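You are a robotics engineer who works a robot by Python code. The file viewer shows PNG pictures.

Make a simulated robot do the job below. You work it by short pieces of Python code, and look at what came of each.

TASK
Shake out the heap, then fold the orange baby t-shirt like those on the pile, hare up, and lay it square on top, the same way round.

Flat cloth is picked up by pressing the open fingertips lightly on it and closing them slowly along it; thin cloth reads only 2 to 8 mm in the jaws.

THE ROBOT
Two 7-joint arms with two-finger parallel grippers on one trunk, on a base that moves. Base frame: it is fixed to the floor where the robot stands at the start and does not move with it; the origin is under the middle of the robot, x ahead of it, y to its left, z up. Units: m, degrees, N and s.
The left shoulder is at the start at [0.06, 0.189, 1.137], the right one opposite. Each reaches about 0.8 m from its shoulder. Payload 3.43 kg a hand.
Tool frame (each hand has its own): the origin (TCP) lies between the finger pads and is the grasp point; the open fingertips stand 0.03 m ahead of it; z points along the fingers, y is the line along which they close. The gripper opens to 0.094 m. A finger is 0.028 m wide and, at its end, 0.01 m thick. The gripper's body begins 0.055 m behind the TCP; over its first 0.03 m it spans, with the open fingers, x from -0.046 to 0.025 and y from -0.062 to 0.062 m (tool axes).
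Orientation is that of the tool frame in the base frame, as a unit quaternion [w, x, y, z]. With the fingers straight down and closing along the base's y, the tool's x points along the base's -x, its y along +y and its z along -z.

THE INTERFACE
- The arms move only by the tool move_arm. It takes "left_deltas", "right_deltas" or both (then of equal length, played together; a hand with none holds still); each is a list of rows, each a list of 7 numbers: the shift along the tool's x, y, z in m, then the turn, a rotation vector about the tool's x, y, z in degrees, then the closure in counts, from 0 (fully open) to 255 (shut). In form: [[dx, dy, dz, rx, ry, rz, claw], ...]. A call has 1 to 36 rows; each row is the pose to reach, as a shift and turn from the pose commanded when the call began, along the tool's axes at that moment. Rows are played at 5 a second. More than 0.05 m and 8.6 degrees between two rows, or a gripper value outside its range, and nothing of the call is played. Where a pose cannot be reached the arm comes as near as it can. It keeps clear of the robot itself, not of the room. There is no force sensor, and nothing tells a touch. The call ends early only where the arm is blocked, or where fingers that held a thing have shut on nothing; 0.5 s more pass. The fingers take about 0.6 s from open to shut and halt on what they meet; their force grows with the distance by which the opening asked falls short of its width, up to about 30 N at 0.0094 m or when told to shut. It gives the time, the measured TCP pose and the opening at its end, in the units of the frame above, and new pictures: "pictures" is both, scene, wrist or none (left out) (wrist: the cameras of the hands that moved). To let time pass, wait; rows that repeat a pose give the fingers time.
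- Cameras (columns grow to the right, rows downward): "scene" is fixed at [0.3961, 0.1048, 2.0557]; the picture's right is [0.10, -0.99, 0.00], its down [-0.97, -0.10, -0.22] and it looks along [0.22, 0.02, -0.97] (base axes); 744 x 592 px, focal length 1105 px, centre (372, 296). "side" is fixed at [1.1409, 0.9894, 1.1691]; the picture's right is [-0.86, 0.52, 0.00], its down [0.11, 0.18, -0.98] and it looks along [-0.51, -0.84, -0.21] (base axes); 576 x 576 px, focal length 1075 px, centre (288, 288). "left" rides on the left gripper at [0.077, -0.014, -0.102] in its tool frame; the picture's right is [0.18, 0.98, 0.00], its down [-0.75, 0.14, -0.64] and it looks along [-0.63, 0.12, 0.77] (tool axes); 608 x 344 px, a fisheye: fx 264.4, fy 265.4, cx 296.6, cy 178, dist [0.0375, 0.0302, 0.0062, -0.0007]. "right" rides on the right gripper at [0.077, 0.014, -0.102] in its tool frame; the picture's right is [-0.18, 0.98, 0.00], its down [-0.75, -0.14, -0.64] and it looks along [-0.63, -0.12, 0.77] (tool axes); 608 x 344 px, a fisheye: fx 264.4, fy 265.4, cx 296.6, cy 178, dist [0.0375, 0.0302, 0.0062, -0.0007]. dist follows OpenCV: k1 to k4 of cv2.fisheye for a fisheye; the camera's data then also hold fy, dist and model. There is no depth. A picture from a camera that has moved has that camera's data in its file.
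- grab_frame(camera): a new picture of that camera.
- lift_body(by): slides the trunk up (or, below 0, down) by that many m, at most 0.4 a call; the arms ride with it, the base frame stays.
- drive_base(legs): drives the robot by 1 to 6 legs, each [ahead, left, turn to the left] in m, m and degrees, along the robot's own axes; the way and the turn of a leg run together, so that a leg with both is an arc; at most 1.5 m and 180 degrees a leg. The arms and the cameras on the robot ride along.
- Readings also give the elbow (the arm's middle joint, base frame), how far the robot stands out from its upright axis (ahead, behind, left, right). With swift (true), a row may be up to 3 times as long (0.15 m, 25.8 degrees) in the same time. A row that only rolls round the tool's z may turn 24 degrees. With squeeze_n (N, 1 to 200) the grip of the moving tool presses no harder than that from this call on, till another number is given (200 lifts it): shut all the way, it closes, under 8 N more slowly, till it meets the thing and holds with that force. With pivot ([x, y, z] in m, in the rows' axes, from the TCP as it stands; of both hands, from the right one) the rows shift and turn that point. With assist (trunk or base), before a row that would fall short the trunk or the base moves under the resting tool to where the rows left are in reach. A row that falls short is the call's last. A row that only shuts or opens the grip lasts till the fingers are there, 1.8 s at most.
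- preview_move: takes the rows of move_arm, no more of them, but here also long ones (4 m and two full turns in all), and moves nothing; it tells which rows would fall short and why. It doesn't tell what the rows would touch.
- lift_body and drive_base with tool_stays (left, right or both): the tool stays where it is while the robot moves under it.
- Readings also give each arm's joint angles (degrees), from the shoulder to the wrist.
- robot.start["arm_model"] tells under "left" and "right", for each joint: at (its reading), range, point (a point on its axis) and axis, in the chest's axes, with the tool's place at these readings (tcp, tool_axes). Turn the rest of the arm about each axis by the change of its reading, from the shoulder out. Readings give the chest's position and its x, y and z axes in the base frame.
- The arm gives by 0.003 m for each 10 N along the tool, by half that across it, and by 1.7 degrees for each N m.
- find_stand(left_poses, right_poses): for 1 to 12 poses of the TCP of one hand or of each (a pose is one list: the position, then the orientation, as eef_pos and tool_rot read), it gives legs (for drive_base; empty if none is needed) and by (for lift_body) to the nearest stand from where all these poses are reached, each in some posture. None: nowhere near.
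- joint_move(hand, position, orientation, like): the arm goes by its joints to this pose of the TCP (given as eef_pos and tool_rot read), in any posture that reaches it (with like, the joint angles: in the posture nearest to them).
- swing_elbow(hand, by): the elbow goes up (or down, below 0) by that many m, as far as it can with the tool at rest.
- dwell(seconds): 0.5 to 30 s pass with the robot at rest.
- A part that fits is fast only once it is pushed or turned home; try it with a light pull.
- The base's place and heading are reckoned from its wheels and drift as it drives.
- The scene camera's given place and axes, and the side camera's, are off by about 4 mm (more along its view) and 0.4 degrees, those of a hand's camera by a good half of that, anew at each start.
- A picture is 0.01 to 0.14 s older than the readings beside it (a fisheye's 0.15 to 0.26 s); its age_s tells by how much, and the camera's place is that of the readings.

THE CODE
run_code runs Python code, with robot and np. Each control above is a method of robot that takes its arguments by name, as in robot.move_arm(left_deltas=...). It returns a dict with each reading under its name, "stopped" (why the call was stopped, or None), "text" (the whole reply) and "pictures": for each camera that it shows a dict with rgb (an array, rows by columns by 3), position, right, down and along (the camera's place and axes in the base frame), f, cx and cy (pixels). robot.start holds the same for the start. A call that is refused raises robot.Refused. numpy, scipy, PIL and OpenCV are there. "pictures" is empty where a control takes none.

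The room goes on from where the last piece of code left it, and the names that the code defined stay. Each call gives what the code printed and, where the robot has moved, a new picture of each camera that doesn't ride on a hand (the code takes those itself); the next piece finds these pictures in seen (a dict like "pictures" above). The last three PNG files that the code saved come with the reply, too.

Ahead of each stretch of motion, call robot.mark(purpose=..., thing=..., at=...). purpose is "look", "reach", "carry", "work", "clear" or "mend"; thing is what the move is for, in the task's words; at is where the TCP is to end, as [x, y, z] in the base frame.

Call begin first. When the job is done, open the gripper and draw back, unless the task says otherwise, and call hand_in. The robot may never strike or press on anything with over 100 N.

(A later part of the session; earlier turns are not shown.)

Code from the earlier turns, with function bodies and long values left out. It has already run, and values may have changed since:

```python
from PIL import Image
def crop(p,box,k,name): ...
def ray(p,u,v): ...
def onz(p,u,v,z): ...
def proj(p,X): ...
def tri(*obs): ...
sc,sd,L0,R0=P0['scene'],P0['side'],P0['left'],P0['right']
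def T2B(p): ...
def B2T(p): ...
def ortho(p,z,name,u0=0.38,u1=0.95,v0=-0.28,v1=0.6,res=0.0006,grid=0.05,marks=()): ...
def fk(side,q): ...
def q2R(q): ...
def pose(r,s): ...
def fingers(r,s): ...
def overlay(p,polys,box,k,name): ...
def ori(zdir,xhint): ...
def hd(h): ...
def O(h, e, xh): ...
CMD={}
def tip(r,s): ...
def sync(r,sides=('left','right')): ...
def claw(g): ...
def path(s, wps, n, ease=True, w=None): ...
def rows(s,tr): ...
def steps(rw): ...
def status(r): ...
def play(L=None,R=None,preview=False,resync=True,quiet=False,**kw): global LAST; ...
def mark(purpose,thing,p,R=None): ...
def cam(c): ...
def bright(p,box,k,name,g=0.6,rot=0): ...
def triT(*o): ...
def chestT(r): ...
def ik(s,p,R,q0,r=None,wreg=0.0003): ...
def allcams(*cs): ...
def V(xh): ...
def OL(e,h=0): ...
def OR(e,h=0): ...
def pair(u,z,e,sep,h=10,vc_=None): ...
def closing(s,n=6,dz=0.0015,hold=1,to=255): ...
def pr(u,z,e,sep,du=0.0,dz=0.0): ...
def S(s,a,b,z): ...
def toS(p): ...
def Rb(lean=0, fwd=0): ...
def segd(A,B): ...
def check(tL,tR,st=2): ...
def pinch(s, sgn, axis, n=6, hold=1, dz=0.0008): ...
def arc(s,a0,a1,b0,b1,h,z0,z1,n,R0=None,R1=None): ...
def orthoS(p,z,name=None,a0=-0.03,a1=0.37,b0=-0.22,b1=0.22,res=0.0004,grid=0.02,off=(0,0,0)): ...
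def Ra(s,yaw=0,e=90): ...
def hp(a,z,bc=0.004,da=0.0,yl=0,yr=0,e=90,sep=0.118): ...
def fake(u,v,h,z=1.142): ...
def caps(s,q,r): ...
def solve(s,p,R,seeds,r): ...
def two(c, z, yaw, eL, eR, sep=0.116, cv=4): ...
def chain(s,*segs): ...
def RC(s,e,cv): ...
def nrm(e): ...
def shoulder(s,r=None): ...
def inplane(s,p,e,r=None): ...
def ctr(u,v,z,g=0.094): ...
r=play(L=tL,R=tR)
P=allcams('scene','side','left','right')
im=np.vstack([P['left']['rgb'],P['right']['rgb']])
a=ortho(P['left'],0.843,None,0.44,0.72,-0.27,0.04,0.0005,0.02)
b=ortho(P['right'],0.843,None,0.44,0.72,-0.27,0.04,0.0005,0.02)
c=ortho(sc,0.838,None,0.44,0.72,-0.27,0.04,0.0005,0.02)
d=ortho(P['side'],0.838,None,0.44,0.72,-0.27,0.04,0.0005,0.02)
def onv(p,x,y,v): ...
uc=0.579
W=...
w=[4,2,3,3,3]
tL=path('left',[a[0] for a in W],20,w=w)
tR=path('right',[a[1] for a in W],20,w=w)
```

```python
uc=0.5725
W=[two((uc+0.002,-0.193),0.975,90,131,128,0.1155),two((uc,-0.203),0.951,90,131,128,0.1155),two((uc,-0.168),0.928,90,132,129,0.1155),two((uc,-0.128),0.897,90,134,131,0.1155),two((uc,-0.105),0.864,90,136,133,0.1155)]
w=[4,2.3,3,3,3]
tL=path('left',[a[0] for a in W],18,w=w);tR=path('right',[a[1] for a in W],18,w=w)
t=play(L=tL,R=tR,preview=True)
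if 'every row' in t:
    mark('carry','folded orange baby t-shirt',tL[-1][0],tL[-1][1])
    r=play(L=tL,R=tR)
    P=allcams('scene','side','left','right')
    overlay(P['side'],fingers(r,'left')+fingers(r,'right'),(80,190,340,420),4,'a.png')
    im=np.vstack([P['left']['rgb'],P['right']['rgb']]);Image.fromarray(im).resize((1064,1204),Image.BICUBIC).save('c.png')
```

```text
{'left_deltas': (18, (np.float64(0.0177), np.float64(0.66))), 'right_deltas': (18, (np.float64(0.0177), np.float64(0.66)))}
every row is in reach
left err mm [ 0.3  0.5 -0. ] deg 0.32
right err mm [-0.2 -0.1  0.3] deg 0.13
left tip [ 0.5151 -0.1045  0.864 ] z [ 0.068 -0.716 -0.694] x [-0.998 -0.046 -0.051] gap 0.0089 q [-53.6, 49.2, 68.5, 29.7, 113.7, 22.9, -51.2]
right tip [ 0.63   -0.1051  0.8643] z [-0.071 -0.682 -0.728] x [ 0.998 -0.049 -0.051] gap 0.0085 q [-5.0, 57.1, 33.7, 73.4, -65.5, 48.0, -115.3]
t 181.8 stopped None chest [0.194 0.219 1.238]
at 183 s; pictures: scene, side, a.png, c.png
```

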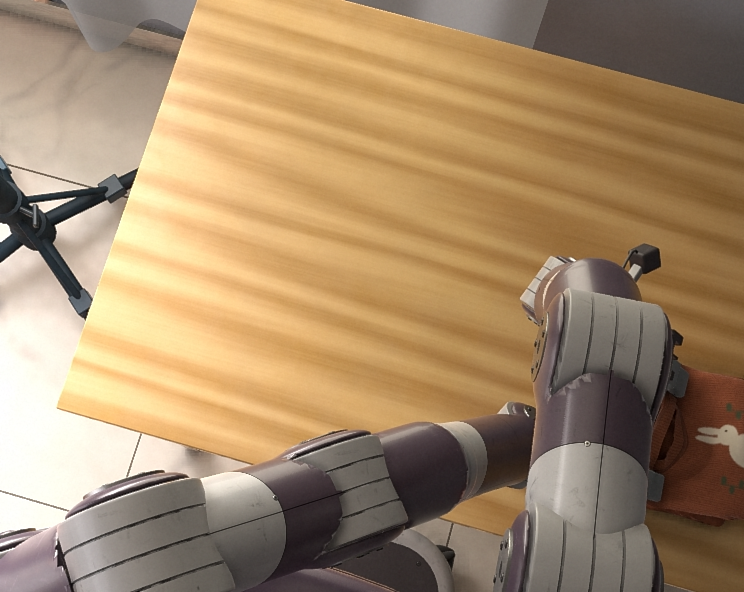

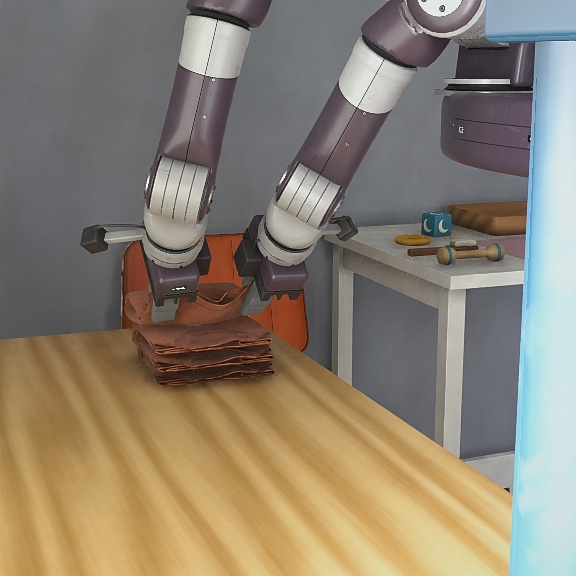

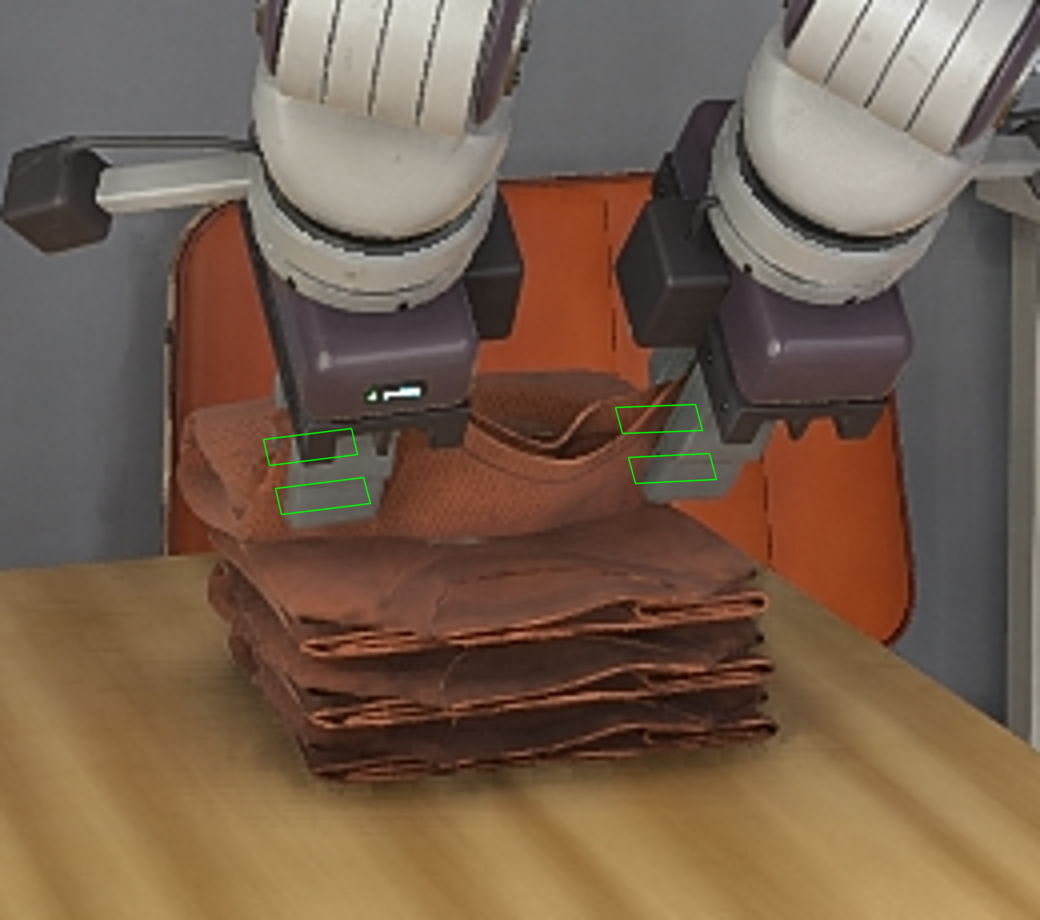

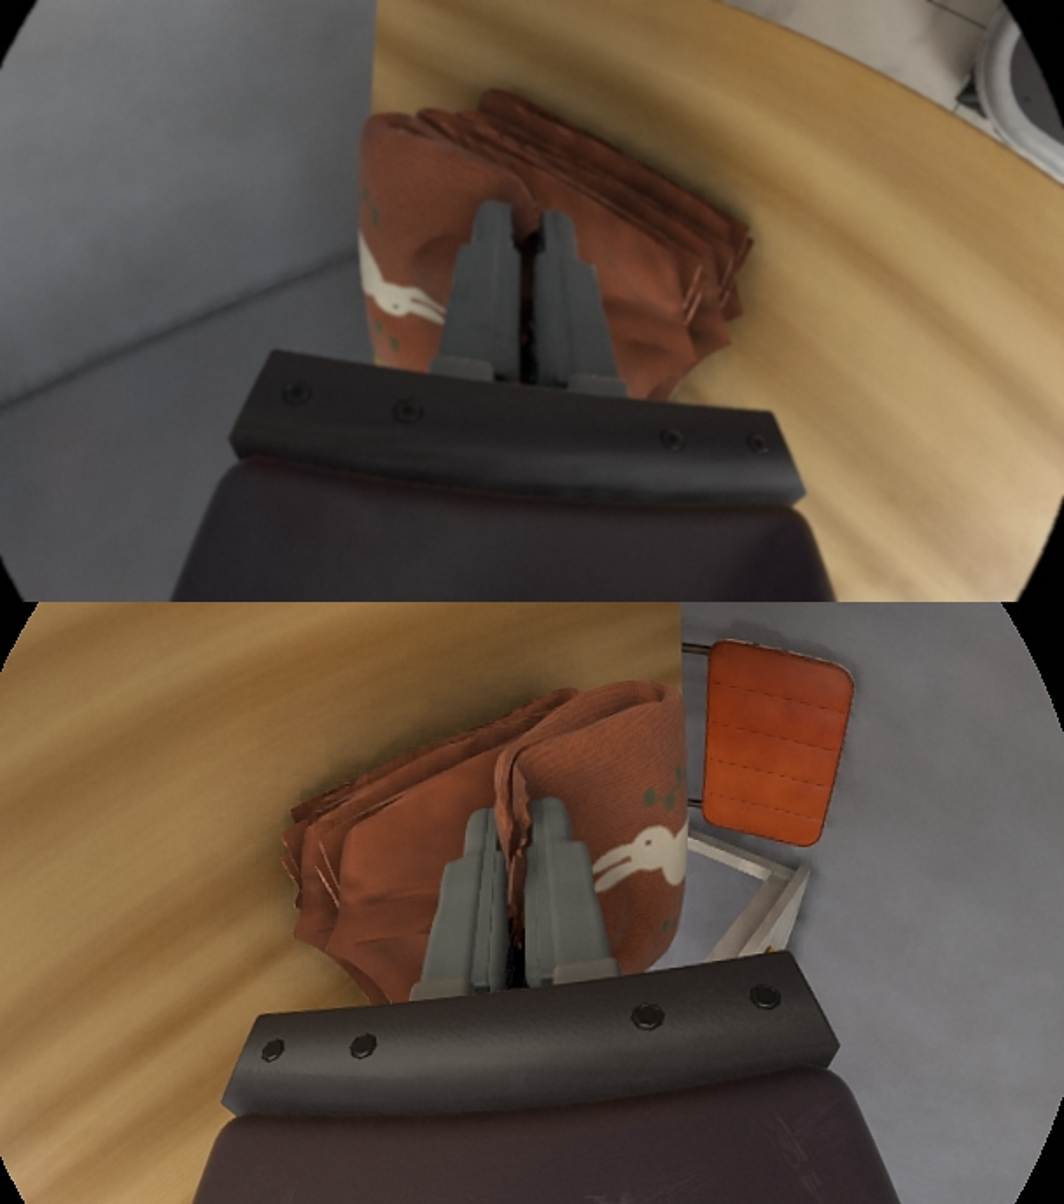

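```python
a=ortho(P['left'],0.865,None,0.44,0.72,-0.27,0.04,0.0005,0.02)
b=ortho(P['right'],0.865,None,0.44,0.72,-0.27,0.04,0.0005,0.02)
c=ortho(sc,0.838,None,0.44,0.72,-0.27,0.04,0.0005,0.02)
d=ortho(P['scene'],0.866,None,0.44,0.72,-0.27,0.04,0.0005,0.02)
Image.fromarray(np.vstack([np.hstack([a,b]),np.hstack([c,d])])).save('a.png')
bright(P['left'],(190,30,450,230),4.2,'b.png',0.65)
bright(P['right'],(150,30,410,230),4.2,'c.png',0.65)
print('far fold',triT((P['right'],372,50),(P['side'],127,307)))
```

```text
far fold (array([ 0.6451, -0.2153,  0.8433]), [0.0015, 0.0015])
at 183 s; pictures: a.png, b.png, c.png
```

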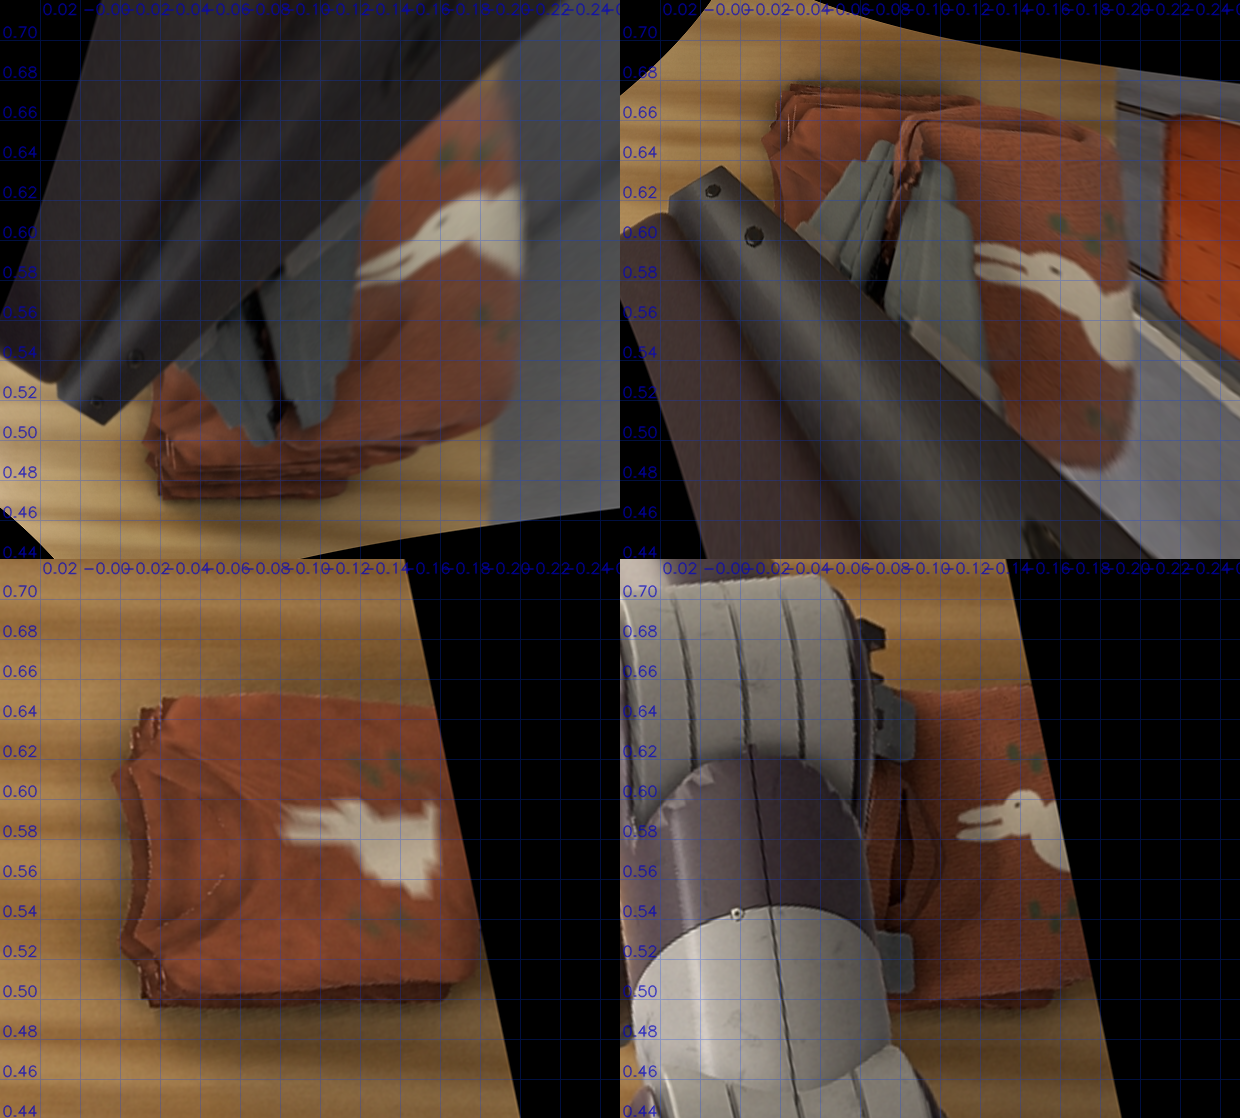

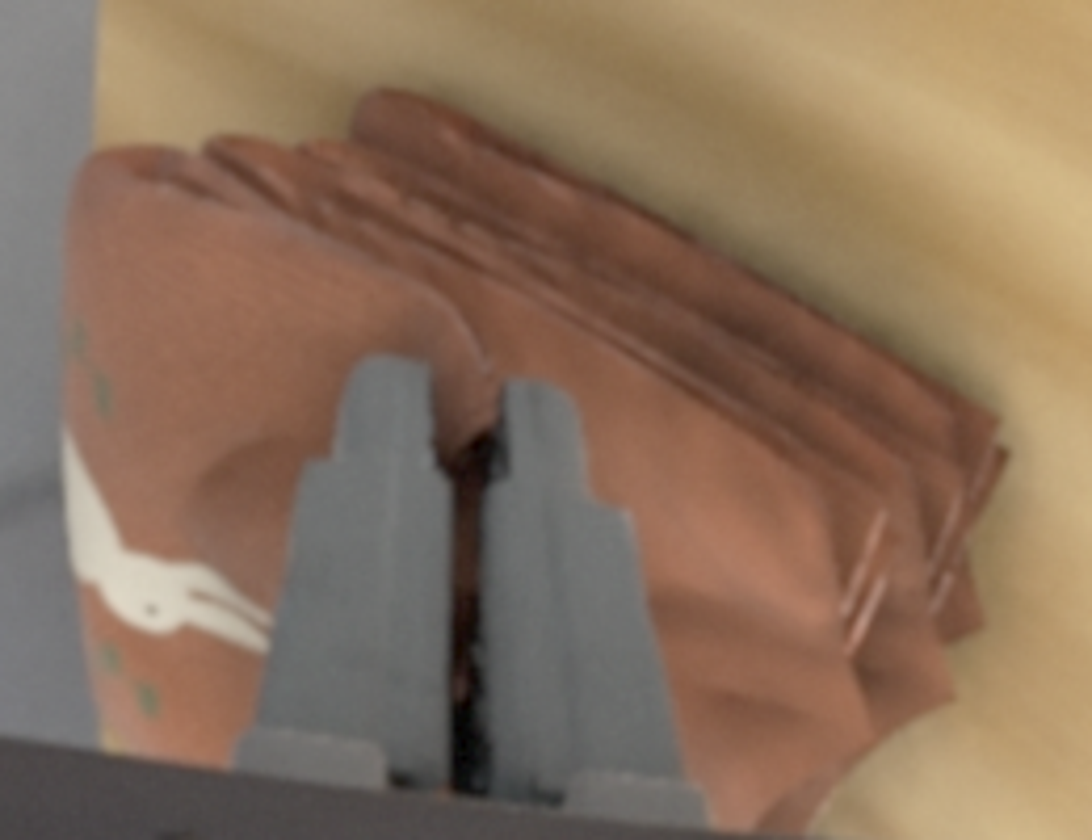

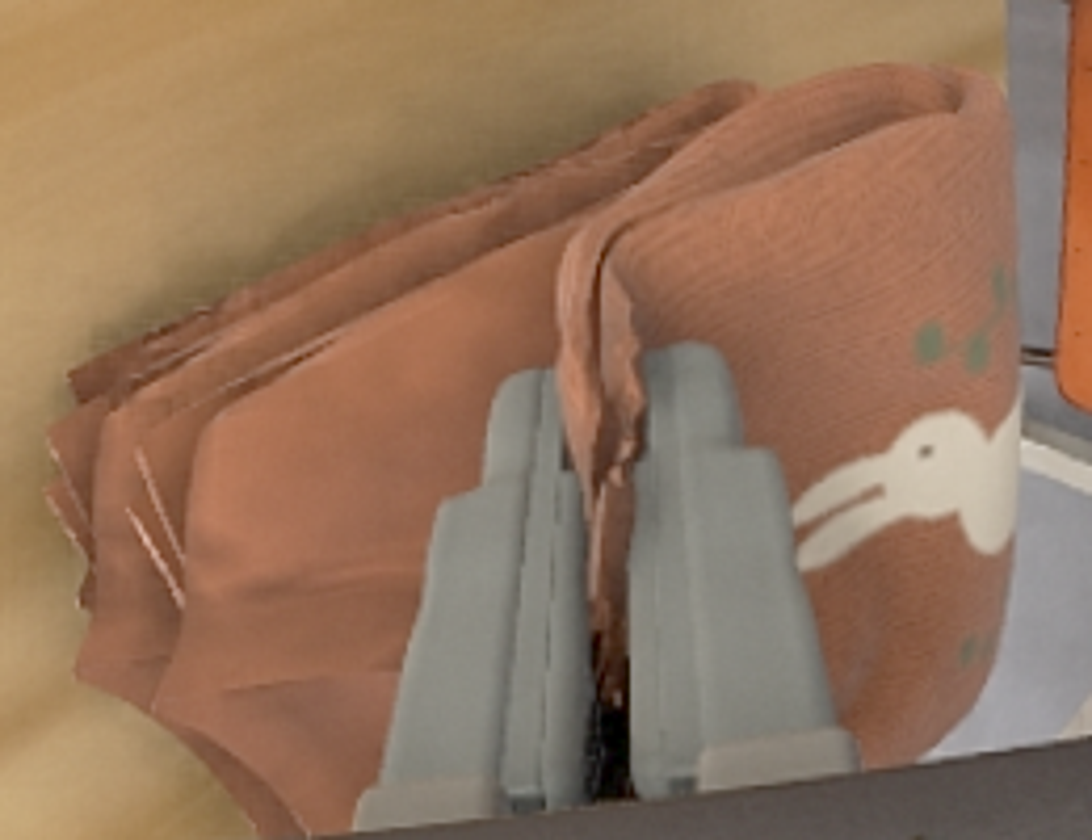

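```python
def opened(wp,g,s):
    p,R,_=wp;y=R[:,1]*np.sign(R[2,1])
    return (p+y*(g-0.009)/2,R,claw(g))
A=two((uc,-0.098),0.861,90,136,133,0.1155)
tL1=path('left',[A[0]],3);tR1=path('right',[A[1]],3)
B=two((uc,-0.02),0.868,90,134,131,0.1165);C=two((uc,0.03),0.90,88,126,123,0.122);D=two((uc,0.07),0.95,82,115,113,0.135)
g=0.036
def seq(s,i):
    return chain(s,lambda:path(s,[A[i]],3),lambda:path(s,[opened(A[i],g,s)],4,ease=False),lambda:path(s,[opened(B[i],g,s),opened(C[i],g,s),opened(D[i],g,s)],15,w=[7,3.5,3.5]))
tL=seq('left',0);tR=seq('right',1)
t=play(L=tL,R=tR,preview=True);check(tL,tR,3)
```

```text
{'left_deltas': (22, (np.float64(0.0205), np.float64(4.01))), 'right_deltas': (22, (np.float64(0.0192), np.float64(3.73)))}
every row is in reach
0 [-53.3  49.2  68.8  29.7 113.7  23.1 -51.3] 0.0 [  -5.3   57.6   33.5   73.   -65.2   48.1 -115.4] 0.0 0.119
3 [-53.2  48.6  69.7  29.6 114.2  23.3 -51.7] 0.0 [  -5.7   57.6   33.5   73.1  -64.9   48.1 -115.4] 0.0 0.12
6 [-53.7  48.3  68.2  30.7 113.2  22.7 -50.1] 0.0 [  -4.6   56.2   33.7   74.1  -65.6   48.  -115.8] 0.0 0.119
9 [-52.3  44.4  72.4  31.9 113.9  23.6 -52.3] 0.0 [  -7.2   56.1   33.2   74.3  -62.9   48.2 -116. ] 0.0 0.12
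12 [-49.2  36.5  80.1  35.1 114.5  25.5 -56.3] 0.0 [ -12.1   56.    32.1   74.4  -57.4   49.2 -116.8] 0.0 0.12
15 [-45.8  25.9  83.1  45.4 108.8  24.8 -55.8] 0.0 [ -16.    53.4   30.2   76.1  -48.9   48.3 -120.6] 0.0 0.122
18 [-43.4  16.   72.3  67.9  91.9  20.5 -46.5] 0.0 [ -16.8   46.3   27.2   80.5  -35.9   46.7 -129.1] 0.0 0.13
21 [-43.   15.5  57.8  83.8  76.9  17.9 -36.3] 0.0 [ -15.8   41.7   25.1   82.8  -27.3   46.8 -134.9] 0.0 0.14
at 183 s; pictures: scene, side
```

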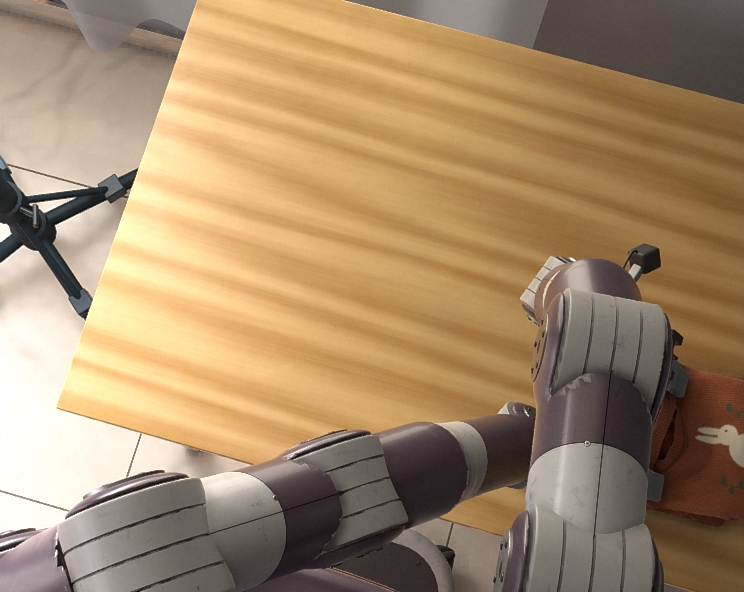

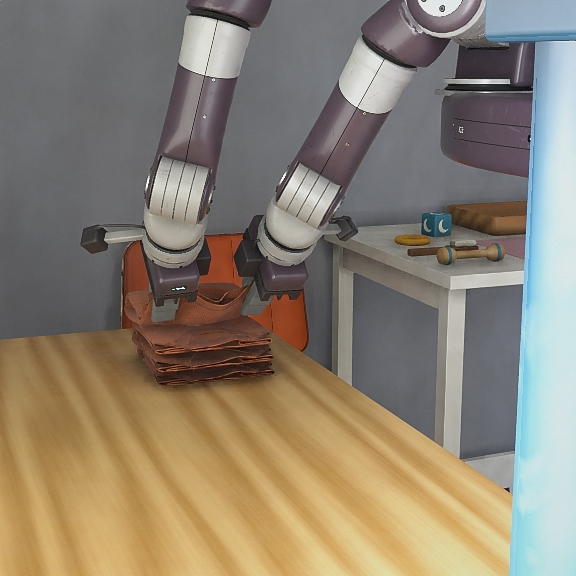

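```python
mark('carry','folded orange baby t-shirt',tL[2][0],tL[2][1])
r=play(L=tL[:3],R=tR[:3],quiet=True)
mark('clear','folded orange baby t-shirt',tL[-1][0],tL[-1][1])
r=play(L=tL[3:7],R=tR[3:7],quiet=True);print(r['left_finger_gap'],r['right_finger_gap'])
if min(r['left_finger_gap'],r['right_finger_gap'])>0.028:
    r=play(L=tL[7:],R=tR[7:])
P=allcams('scene','side','left','right')
bright(P['side'],(90,250,320,420),4.8,'a.png',0.8)
c=ortho(sc,0.838,None,0.44,0.72,-0.27,0.04,0.0005,0.02)
d=ortho(P['scene'],0.862,None,0.44,0.72,-0.27,0.04,0.0005,0.02)
Image.fromarray(np.hstack([c,d])).save('b.png')
im=np.vstack([P['left']['rgb'],P['right']['rgb']]);Image.fromarray(im).resize((1064,1204),Image.BICUBIC).save('c.png')
```

```text
0.0359 0.0355
left err mm [ 0.3  0.4 -0.9] deg 0.67
right err mm [-0.1  0.3 -0.2] deg 0.49
left tip [0.5043 0.0677 0.9548] z [ 0.004 -0.435 -0.9  ] x [-0.993  0.107 -0.057] gap 0.0355 q [-42.8, 14.1, 60.5, 81.7, 75.5, 18.6, -34.7]
right tip [0.6375 0.0486 0.955 ] z [-0.116 -0.378 -0.918] x [ 0.985 -0.159 -0.059] gap 0.0355 q [-15.8, 41.5, 24.7, 84.0, -28.0, 46.0, -134.4]
t 188.8 stopped None chest [0.194 0.22  1.238]
at 189 s; pictures: scene, side, a.png, b.png, c.png
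```

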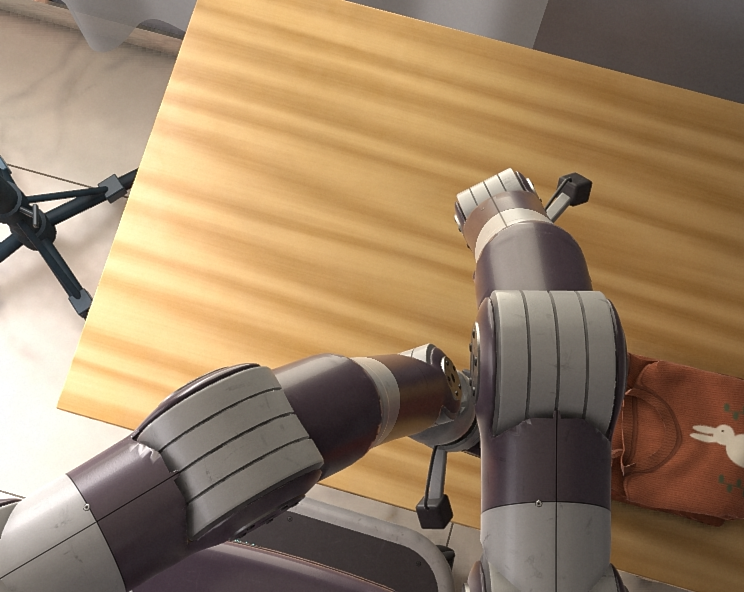

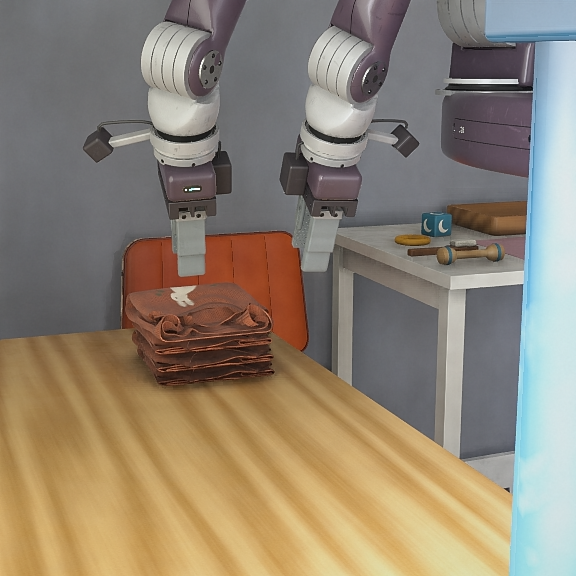

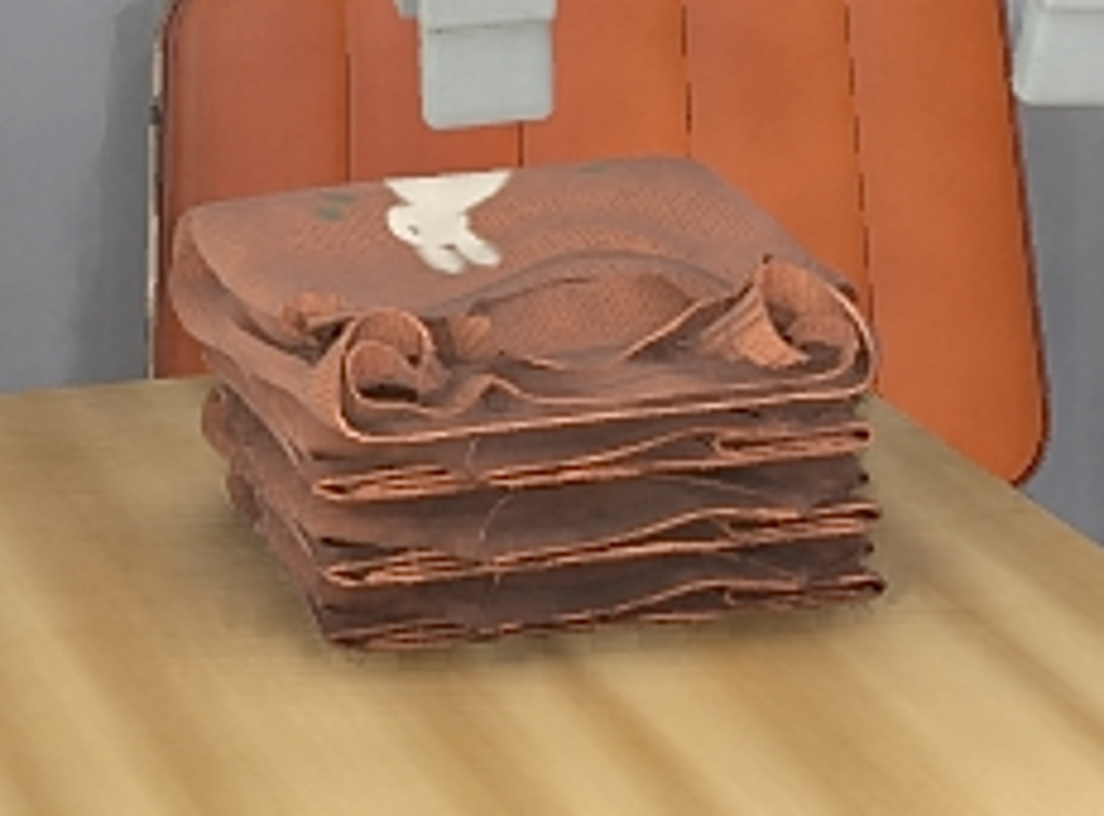

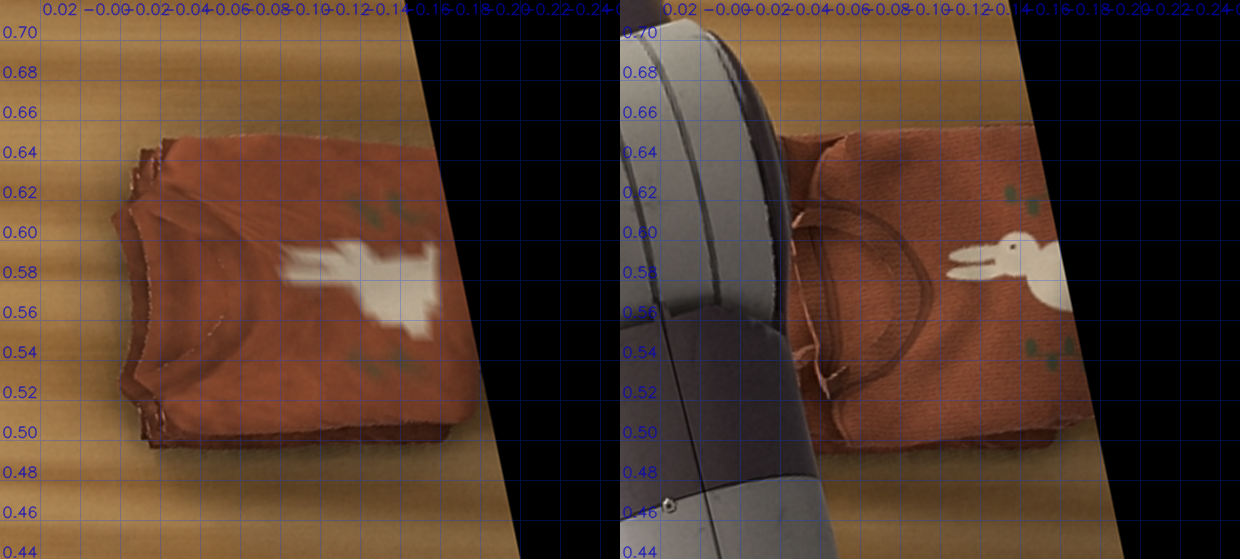

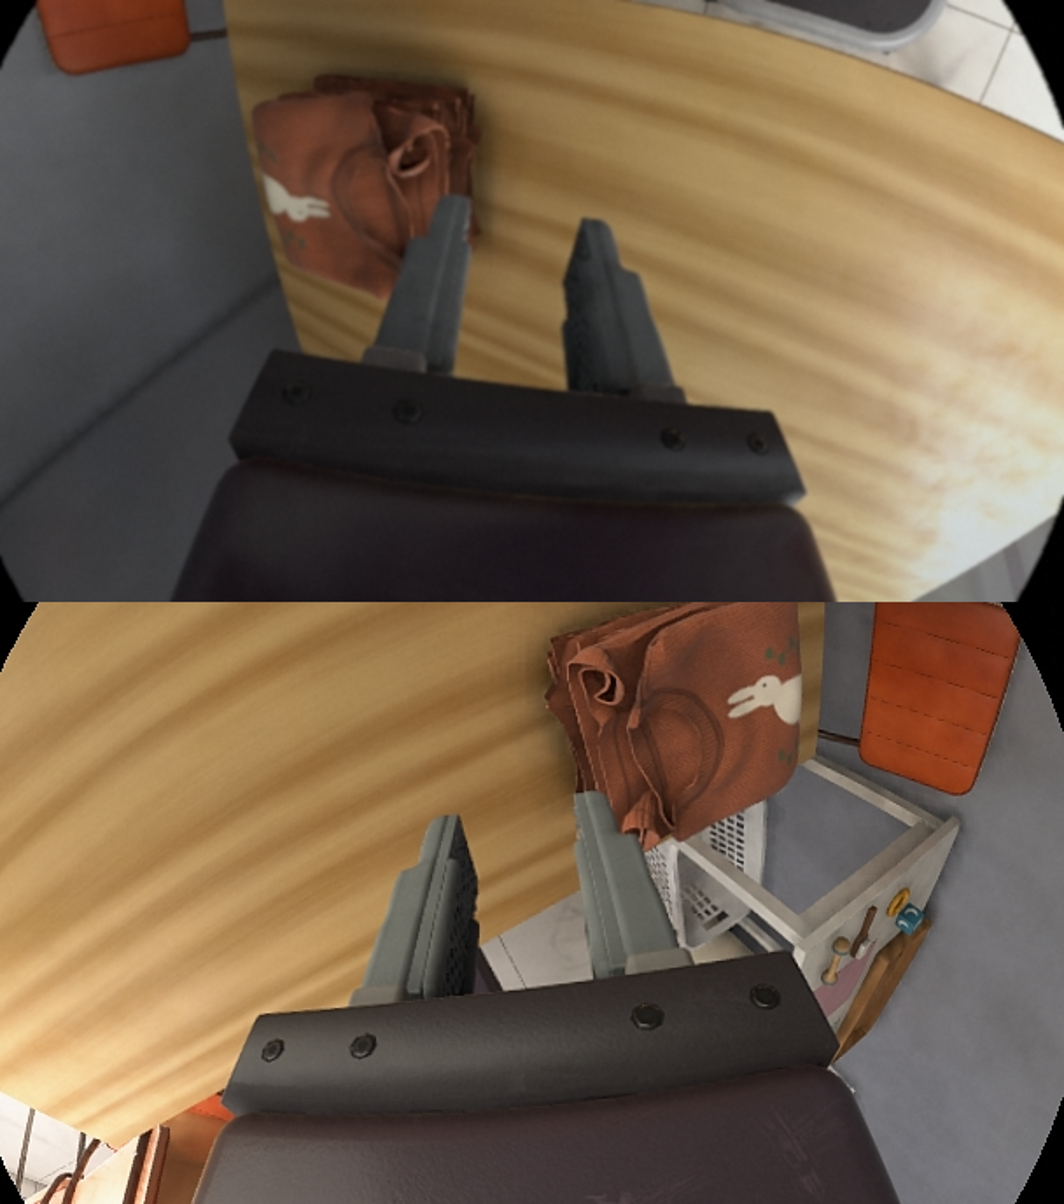

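```python
P0=P
bright(P['left'],(130,20,300,190),6,'a.png',0.65)
bright(P['right'],(300,0,480,170),6,'b.png',0.7)
bright(P['side'],(115,270,285,370),7,'c.png',0.8)
```

```text
at 189 s; pictures: a.png, b.png, c.png
```

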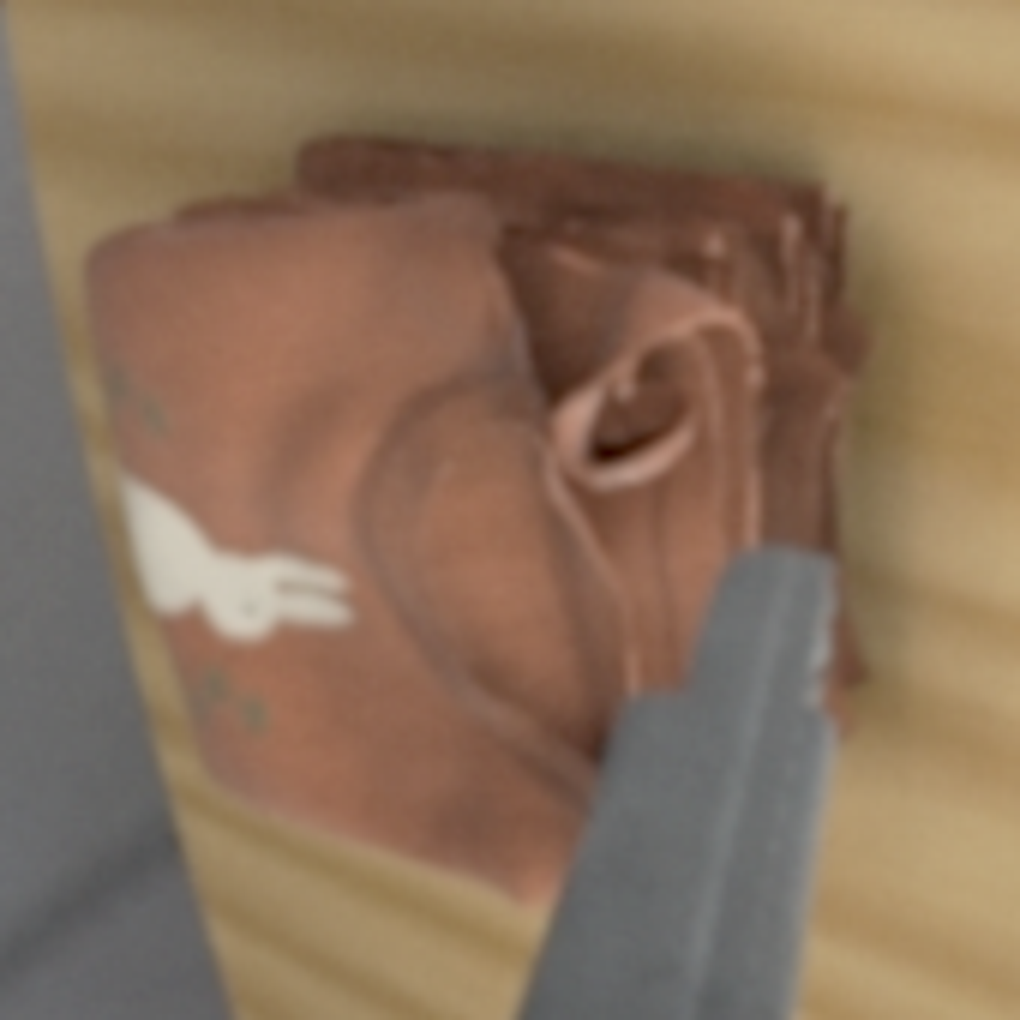

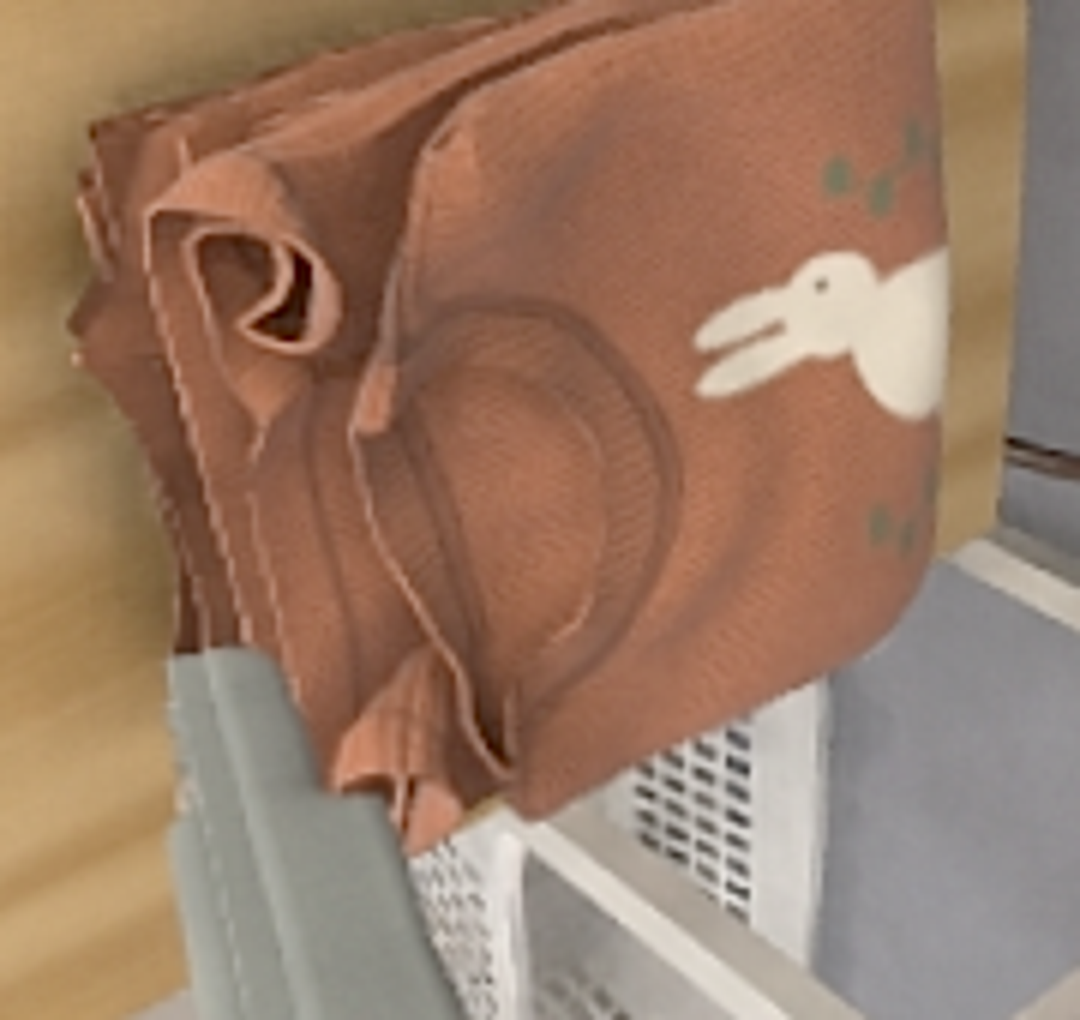

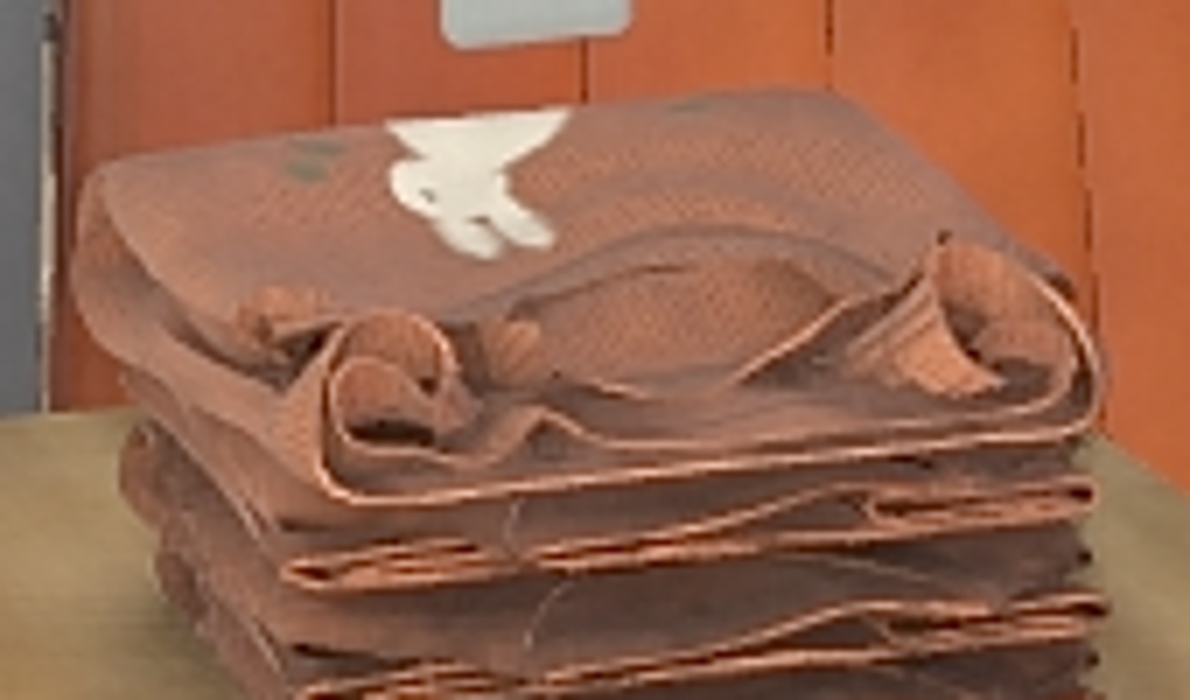

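```python
Lp=lambda x,y:(P0['left'],130+x/6,20+y/6)
Rp=lambda x,y:(P0['right'],300+x/6,y/6)
def shifted(p,d):
    q=dict(p);q['position']=(np.array(p['position'])+T2B(d)).tolist();return q
print('eye hands',triT(Lp(250,607),Rp(822,285)))
qq=proj(P0['scene'],T2B([0.597,-0.1565,0.862]))[0]
print('eye fixed',triT((P0['scene'],*qq),(P0['side'],115+428/7,270+195/7)))
print('ear far hands',triT(Lp(355,615),Rp(695,342)),'near',triT(Lp(350,582),Rp(697,390)))
crop(P0['scene'],(600,340,744,540),5,'a.png')
```

```text
eye hands (array([ 0.5945, -0.1634,  0.8678]), [0.0002, 0.0002])
eye fixed (array([ 0.5955, -0.1555,  0.864 ]), [0.0012, 0.0012])
ear far hands (array([ 0.5916, -0.1323,  0.8627]), [0.0001, 0.0001]) near (array([ 0.5824, -0.1308,  0.8639]), [0.0002, 0.0002])
at 189 s; pictures: a.png
```

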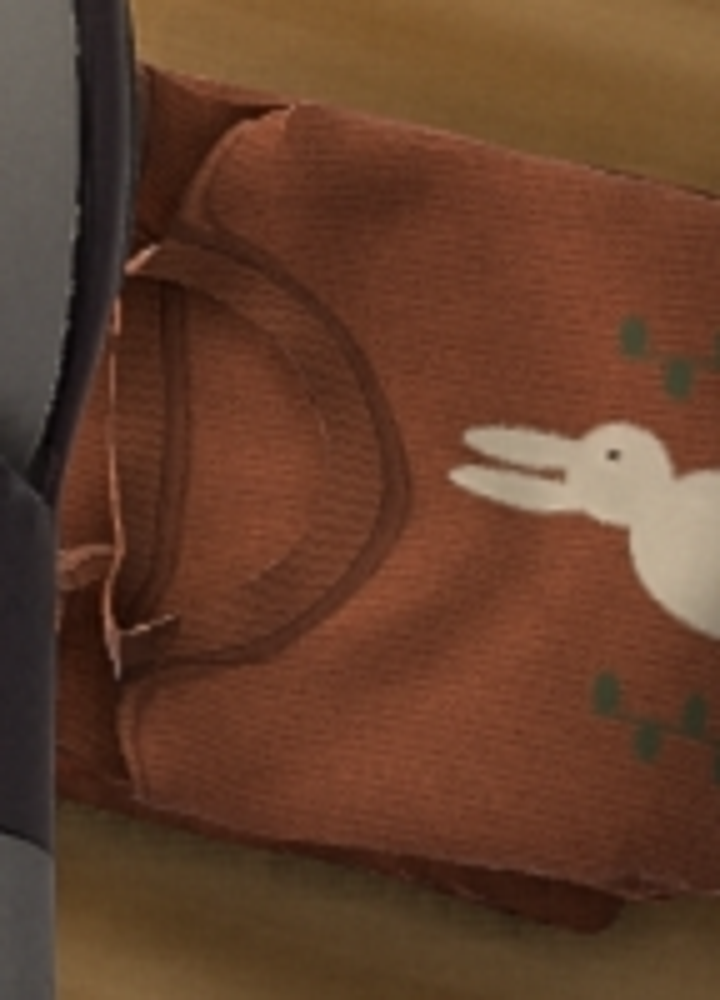

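```python
OFF=np.array([-0.001,-0.008,0.004])
SC=shifted(P0['scene'],OFF);SD=shifted(P0['side'],OFF)
Cp=lambda x,y:(SC,600+x/5,340+y/5)
Sp=lambda x,y:(SD,115+x/7,270+y/7)
print('far collar tip',triT(Rp(368,432),Cp(128,270)),triT(Rp(368,432),Sp(515,372)))
print('near collar tip',triT(Rp(505,778),Cp(120,678)),triT(Lp(535,410),Cp(120,678)))
print('far shoulder',triT(Rp(455,125),Cp(285,110)),triT(Rp(455,125),Sp(245,305)))
print('near shoulder',triT(Lp(495,235),Cp(133,792)),triT(Rp(520,815),Cp(133,792)))
print('neck front',triT(Lp(357,520),Rp(682,480),Cp(412,490)))
print('far hem low corner',triT(Rp(147,215),Sp(340,495)))
print('far hem loop top',triT(Rp(300,250),Sp(410,312)))
print('far hem loop inner',triT(Rp(300,350),Sp(455,385)))
print('near hem loop top',triT(Lp(555,425),Sp(940,245)))
print('near hem outer',triT(Lp(740,320),Sp(1100,385)))
print('near hem flap end',triT(Lp(690,420),Sp(1000,385)),triT(Rp(335,788),Sp(1000,385)))
print('pile far hem corner',triT(Rp(182,140),Sp(285,572)),' near',triT(Lp(712,240),Sp(1090,490)))
print('pile far collar',triT(Rp(75,358),Sp(510,555)))
print('fold near', triT(Lp(90,262),Sp(830,95)))
for z in (0.85,0.86):
    print([B2T(onz(P0['right'],300+x/6,y/6,z)).round(3) for x,y in [(150,260),(175,380),(215,520),(245,630),(355,430),(380,540),(440,650)]])
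```

```text
far collar tip (array([ 0.6058, -0.0541,  0.8667]), [0.0003, 0.0003]) (array([ 0.6046, -0.0574,  0.8604]), [0.0024, 0.0024])
near collar tip (array([ 0.5199, -0.0726,  0.866 ]), [0.0002, 0.0002]) (array([ 0.5248, -0.0695,  0.8682]), [0.0058, 0.0058])
far shoulder (array([ 0.6498, -0.0796,  0.8679]), [0.0007, 0.0007]) (array([ 0.65  , -0.0786,  0.87  ]), [0.0009, 0.0009])
near shoulder (array([ 0.4996, -0.0817,  0.8593]), [0.0015, 0.0015]) (array([ 0.4983, -0.0824,  0.8562]), [0.0004, 0.0004])
neck front (array([ 0.5696, -0.1232,  0.8667]), [0.0047, 0.0026, 0.0065])
far hem low corner (array([ 0.6458, -0.0344,  0.8463]), [0.0016, 0.0016])
far hem loop top (array([ 0.6355, -0.0447,  0.8731]), [0.0069, 0.0069])
far hem loop inner (array([ 0.6207, -0.0481,  0.8602]), [0.0006, 0.0006])
near hem loop top (array([ 0.5289, -0.0564,  0.8754]), [0.0005, 0.0005])
near hem outer (array([ 0.5101, -0.0292,  0.8555]), [0.0009, 0.0009])
near hem flap end (array([ 0.5277, -0.0373,  0.8569]), [0.0034, 0.0034]) (array([ 0.5251, -0.041 ,  0.8523]), [0.0018, 0.0018])
pile far hem corner (array([ 0.6506, -0.0526,  0.8289]), [0.001, 0.001])  near (array([ 0.5043, -0.0518,  0.8308]), [0.0014, 0.0014])
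pile far collar (array([ 0.6224, -0.0191,  0.8366]), [0.0034, 0.0034])
fold near (array([ 0.5093, -0.1817,  0.8778]), [0.0013, 0.0013])
[array([ 0.642, -0.031,  0.85 ]), array([ 0.621, -0.03 ,  0.85 ]), array([ 0.593, -0.03 ,  0.85 ]), array([ 0.57 , -0.031,  0.85 ]), array([ 0.597, -0.061,  0.85 ]), array([ 0.574, -0.062,  0.85 ]), array([ 0.544, -0.071,  0.85 ])]
[array([ 0.646, -0.027,  0.86 ]), array([ 0.626, -0.025,  0.86 ]), array([ 0.599, -0.026,  0.86 ]), array([ 0.577, -0.026,  0.86 ]), array([ 0.603, -0.055,  0.86 ]), array([ 0.581, -0.056,  0.86 ]), array([ 0.552, -0.065,  0.86 ])]
at 189 s; pictures: none, as the robot has not moved
```

```python
print('leaf far1',triT(Rp(838,177),Cp(633,338)),'leaf far2',triT(Rp(880,195),Cp(680,378)))
print('leaf near1',triT(Rp(878,525),Cp(606,692)),'leaf near2',triT(Rp(908,535),Cp(648,742)))
def onu(p,x,y,u):
    o,d=ray(p,x,y);o=B2T(o);d=B2T(d);return (o+d*(u-o[0])/d[0]).round(4)
print('far edge',[onu(*Sp(x,y),0.654) for x,y in [(72,265),(85,205),(105,170),(130,230),(180,295),(235,335),(100,340),(200,400)]])
# left arm stays; right hand comes over the fold, fingers apart across the width
Rv=V(-90)
tR=path('right',[((0.615,-0.06,0.955),ori([0,-0.15,-1],hd(-45)),claw(0.06)),((0.58,-0.17,0.925),Rv,claw(0.08)),((0.578,-0.182,0.90),Rv,claw(0.08))],17,w=[5,6,2])
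t=play(R=tR,preview=True)
check([(CMD['left'][0],CMD['left'][1],0)]*len(tR),tR,2)
```

```text
leaf far1 (array([ 0.6195, -0.16  ,  0.8755]), [0.0004, 0.0004]) leaf far2 (array([ 0.6133, -0.1711,  0.8765]), [0.0007, 0.0007])
leaf near1 (array([ 0.5432, -0.1687,  0.8794]), [0.0009, 0.0009]) leaf near2 (array([ 0.5357, -0.1796,  0.8787]), [0.0007, 0.0007])
far edge [array([ 0.654 , -0.1948,  0.8525]), array([ 0.654 , -0.1819,  0.8667]), array([ 0.654 , -0.164 ,  0.8771]), array([ 0.654 , -0.1448,  0.8699]), array([ 0.654 , -0.1066,  0.8662]), array([ 0.654 , -0.066 ,  0.8682]), array([ 0.654 , -0.1727,  0.843 ]), array([ 0.654 , -0.0935,  0.8502])]
{'right_deltas': (17, (np.float64(0.0216), np.float64(7.12)))}
every row is in reach
0 [-42.6  14.4  60.3  81.6  75.3  18.8 -34.6] 0.0 [ -15.    41.3   24.9   84.2  -27.8   45.3 -134. ] 0.0 0.138
2 [-42.6  14.4  60.3  81.6  75.3  18.8 -34.6] 0.0 [  -8.8   37.1   27.3   88.2  -27.2   38.8 -129.4] 0.0 0.143
4 [-42.6  14.4  60.3  81.6  75.3  18.8 -34.6] 0.0 [  -0.5   32.5   30.    92.6  -25.4   30.5 -125.1] 0.0 0.156
6 [-42.6  14.4  60.3  81.6  75.3  18.8 -34.6] 0.0 [   7.8   29.3   31.8   96.   -21.5   23.2 -123.4] 0.0 0.176
8 [-42.6  14.4  60.3  81.6  75.3  18.8 -34.6] 0.0 [  15.4   30.2   31.3   95.6  -15.3   22.6 -123.1] 0.0 0.204
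10 [-42.6  14.4  60.3  81.6  75.3  18.8 -34.6] 0.0 [  22.9   32.3   30.9   94.2   -8.7   22.1 -123.1] 0.0 0.233
12 [-42.6  14.4  60.3  81.6  75.3  18.8 -34.6] 0.0 [  28.7   35.2   30.7   91.9   -1.9   22.1 -121.7] 0.0 0.257
14 [-42.6  14.4  60.3  81.6  75.3  18.8 -34.6] 0.0 [ 3.100e+01  3.870e+01  3.090e+01  8.920e+01 -1.000e-01  2.120e+01
 -1.222e+02] 0.0 0.268
16 [-42.6  14.4  60.3  81.6  75.3  18.8 -34.6] 0.0 [ 3.140e+01  4.040e+01  3.110e+01  8.800e+01 -1.000e-01  2.040e+01
 -1.226e+02] 0.0 0.268
at 189 s; pictures: scene, side
```

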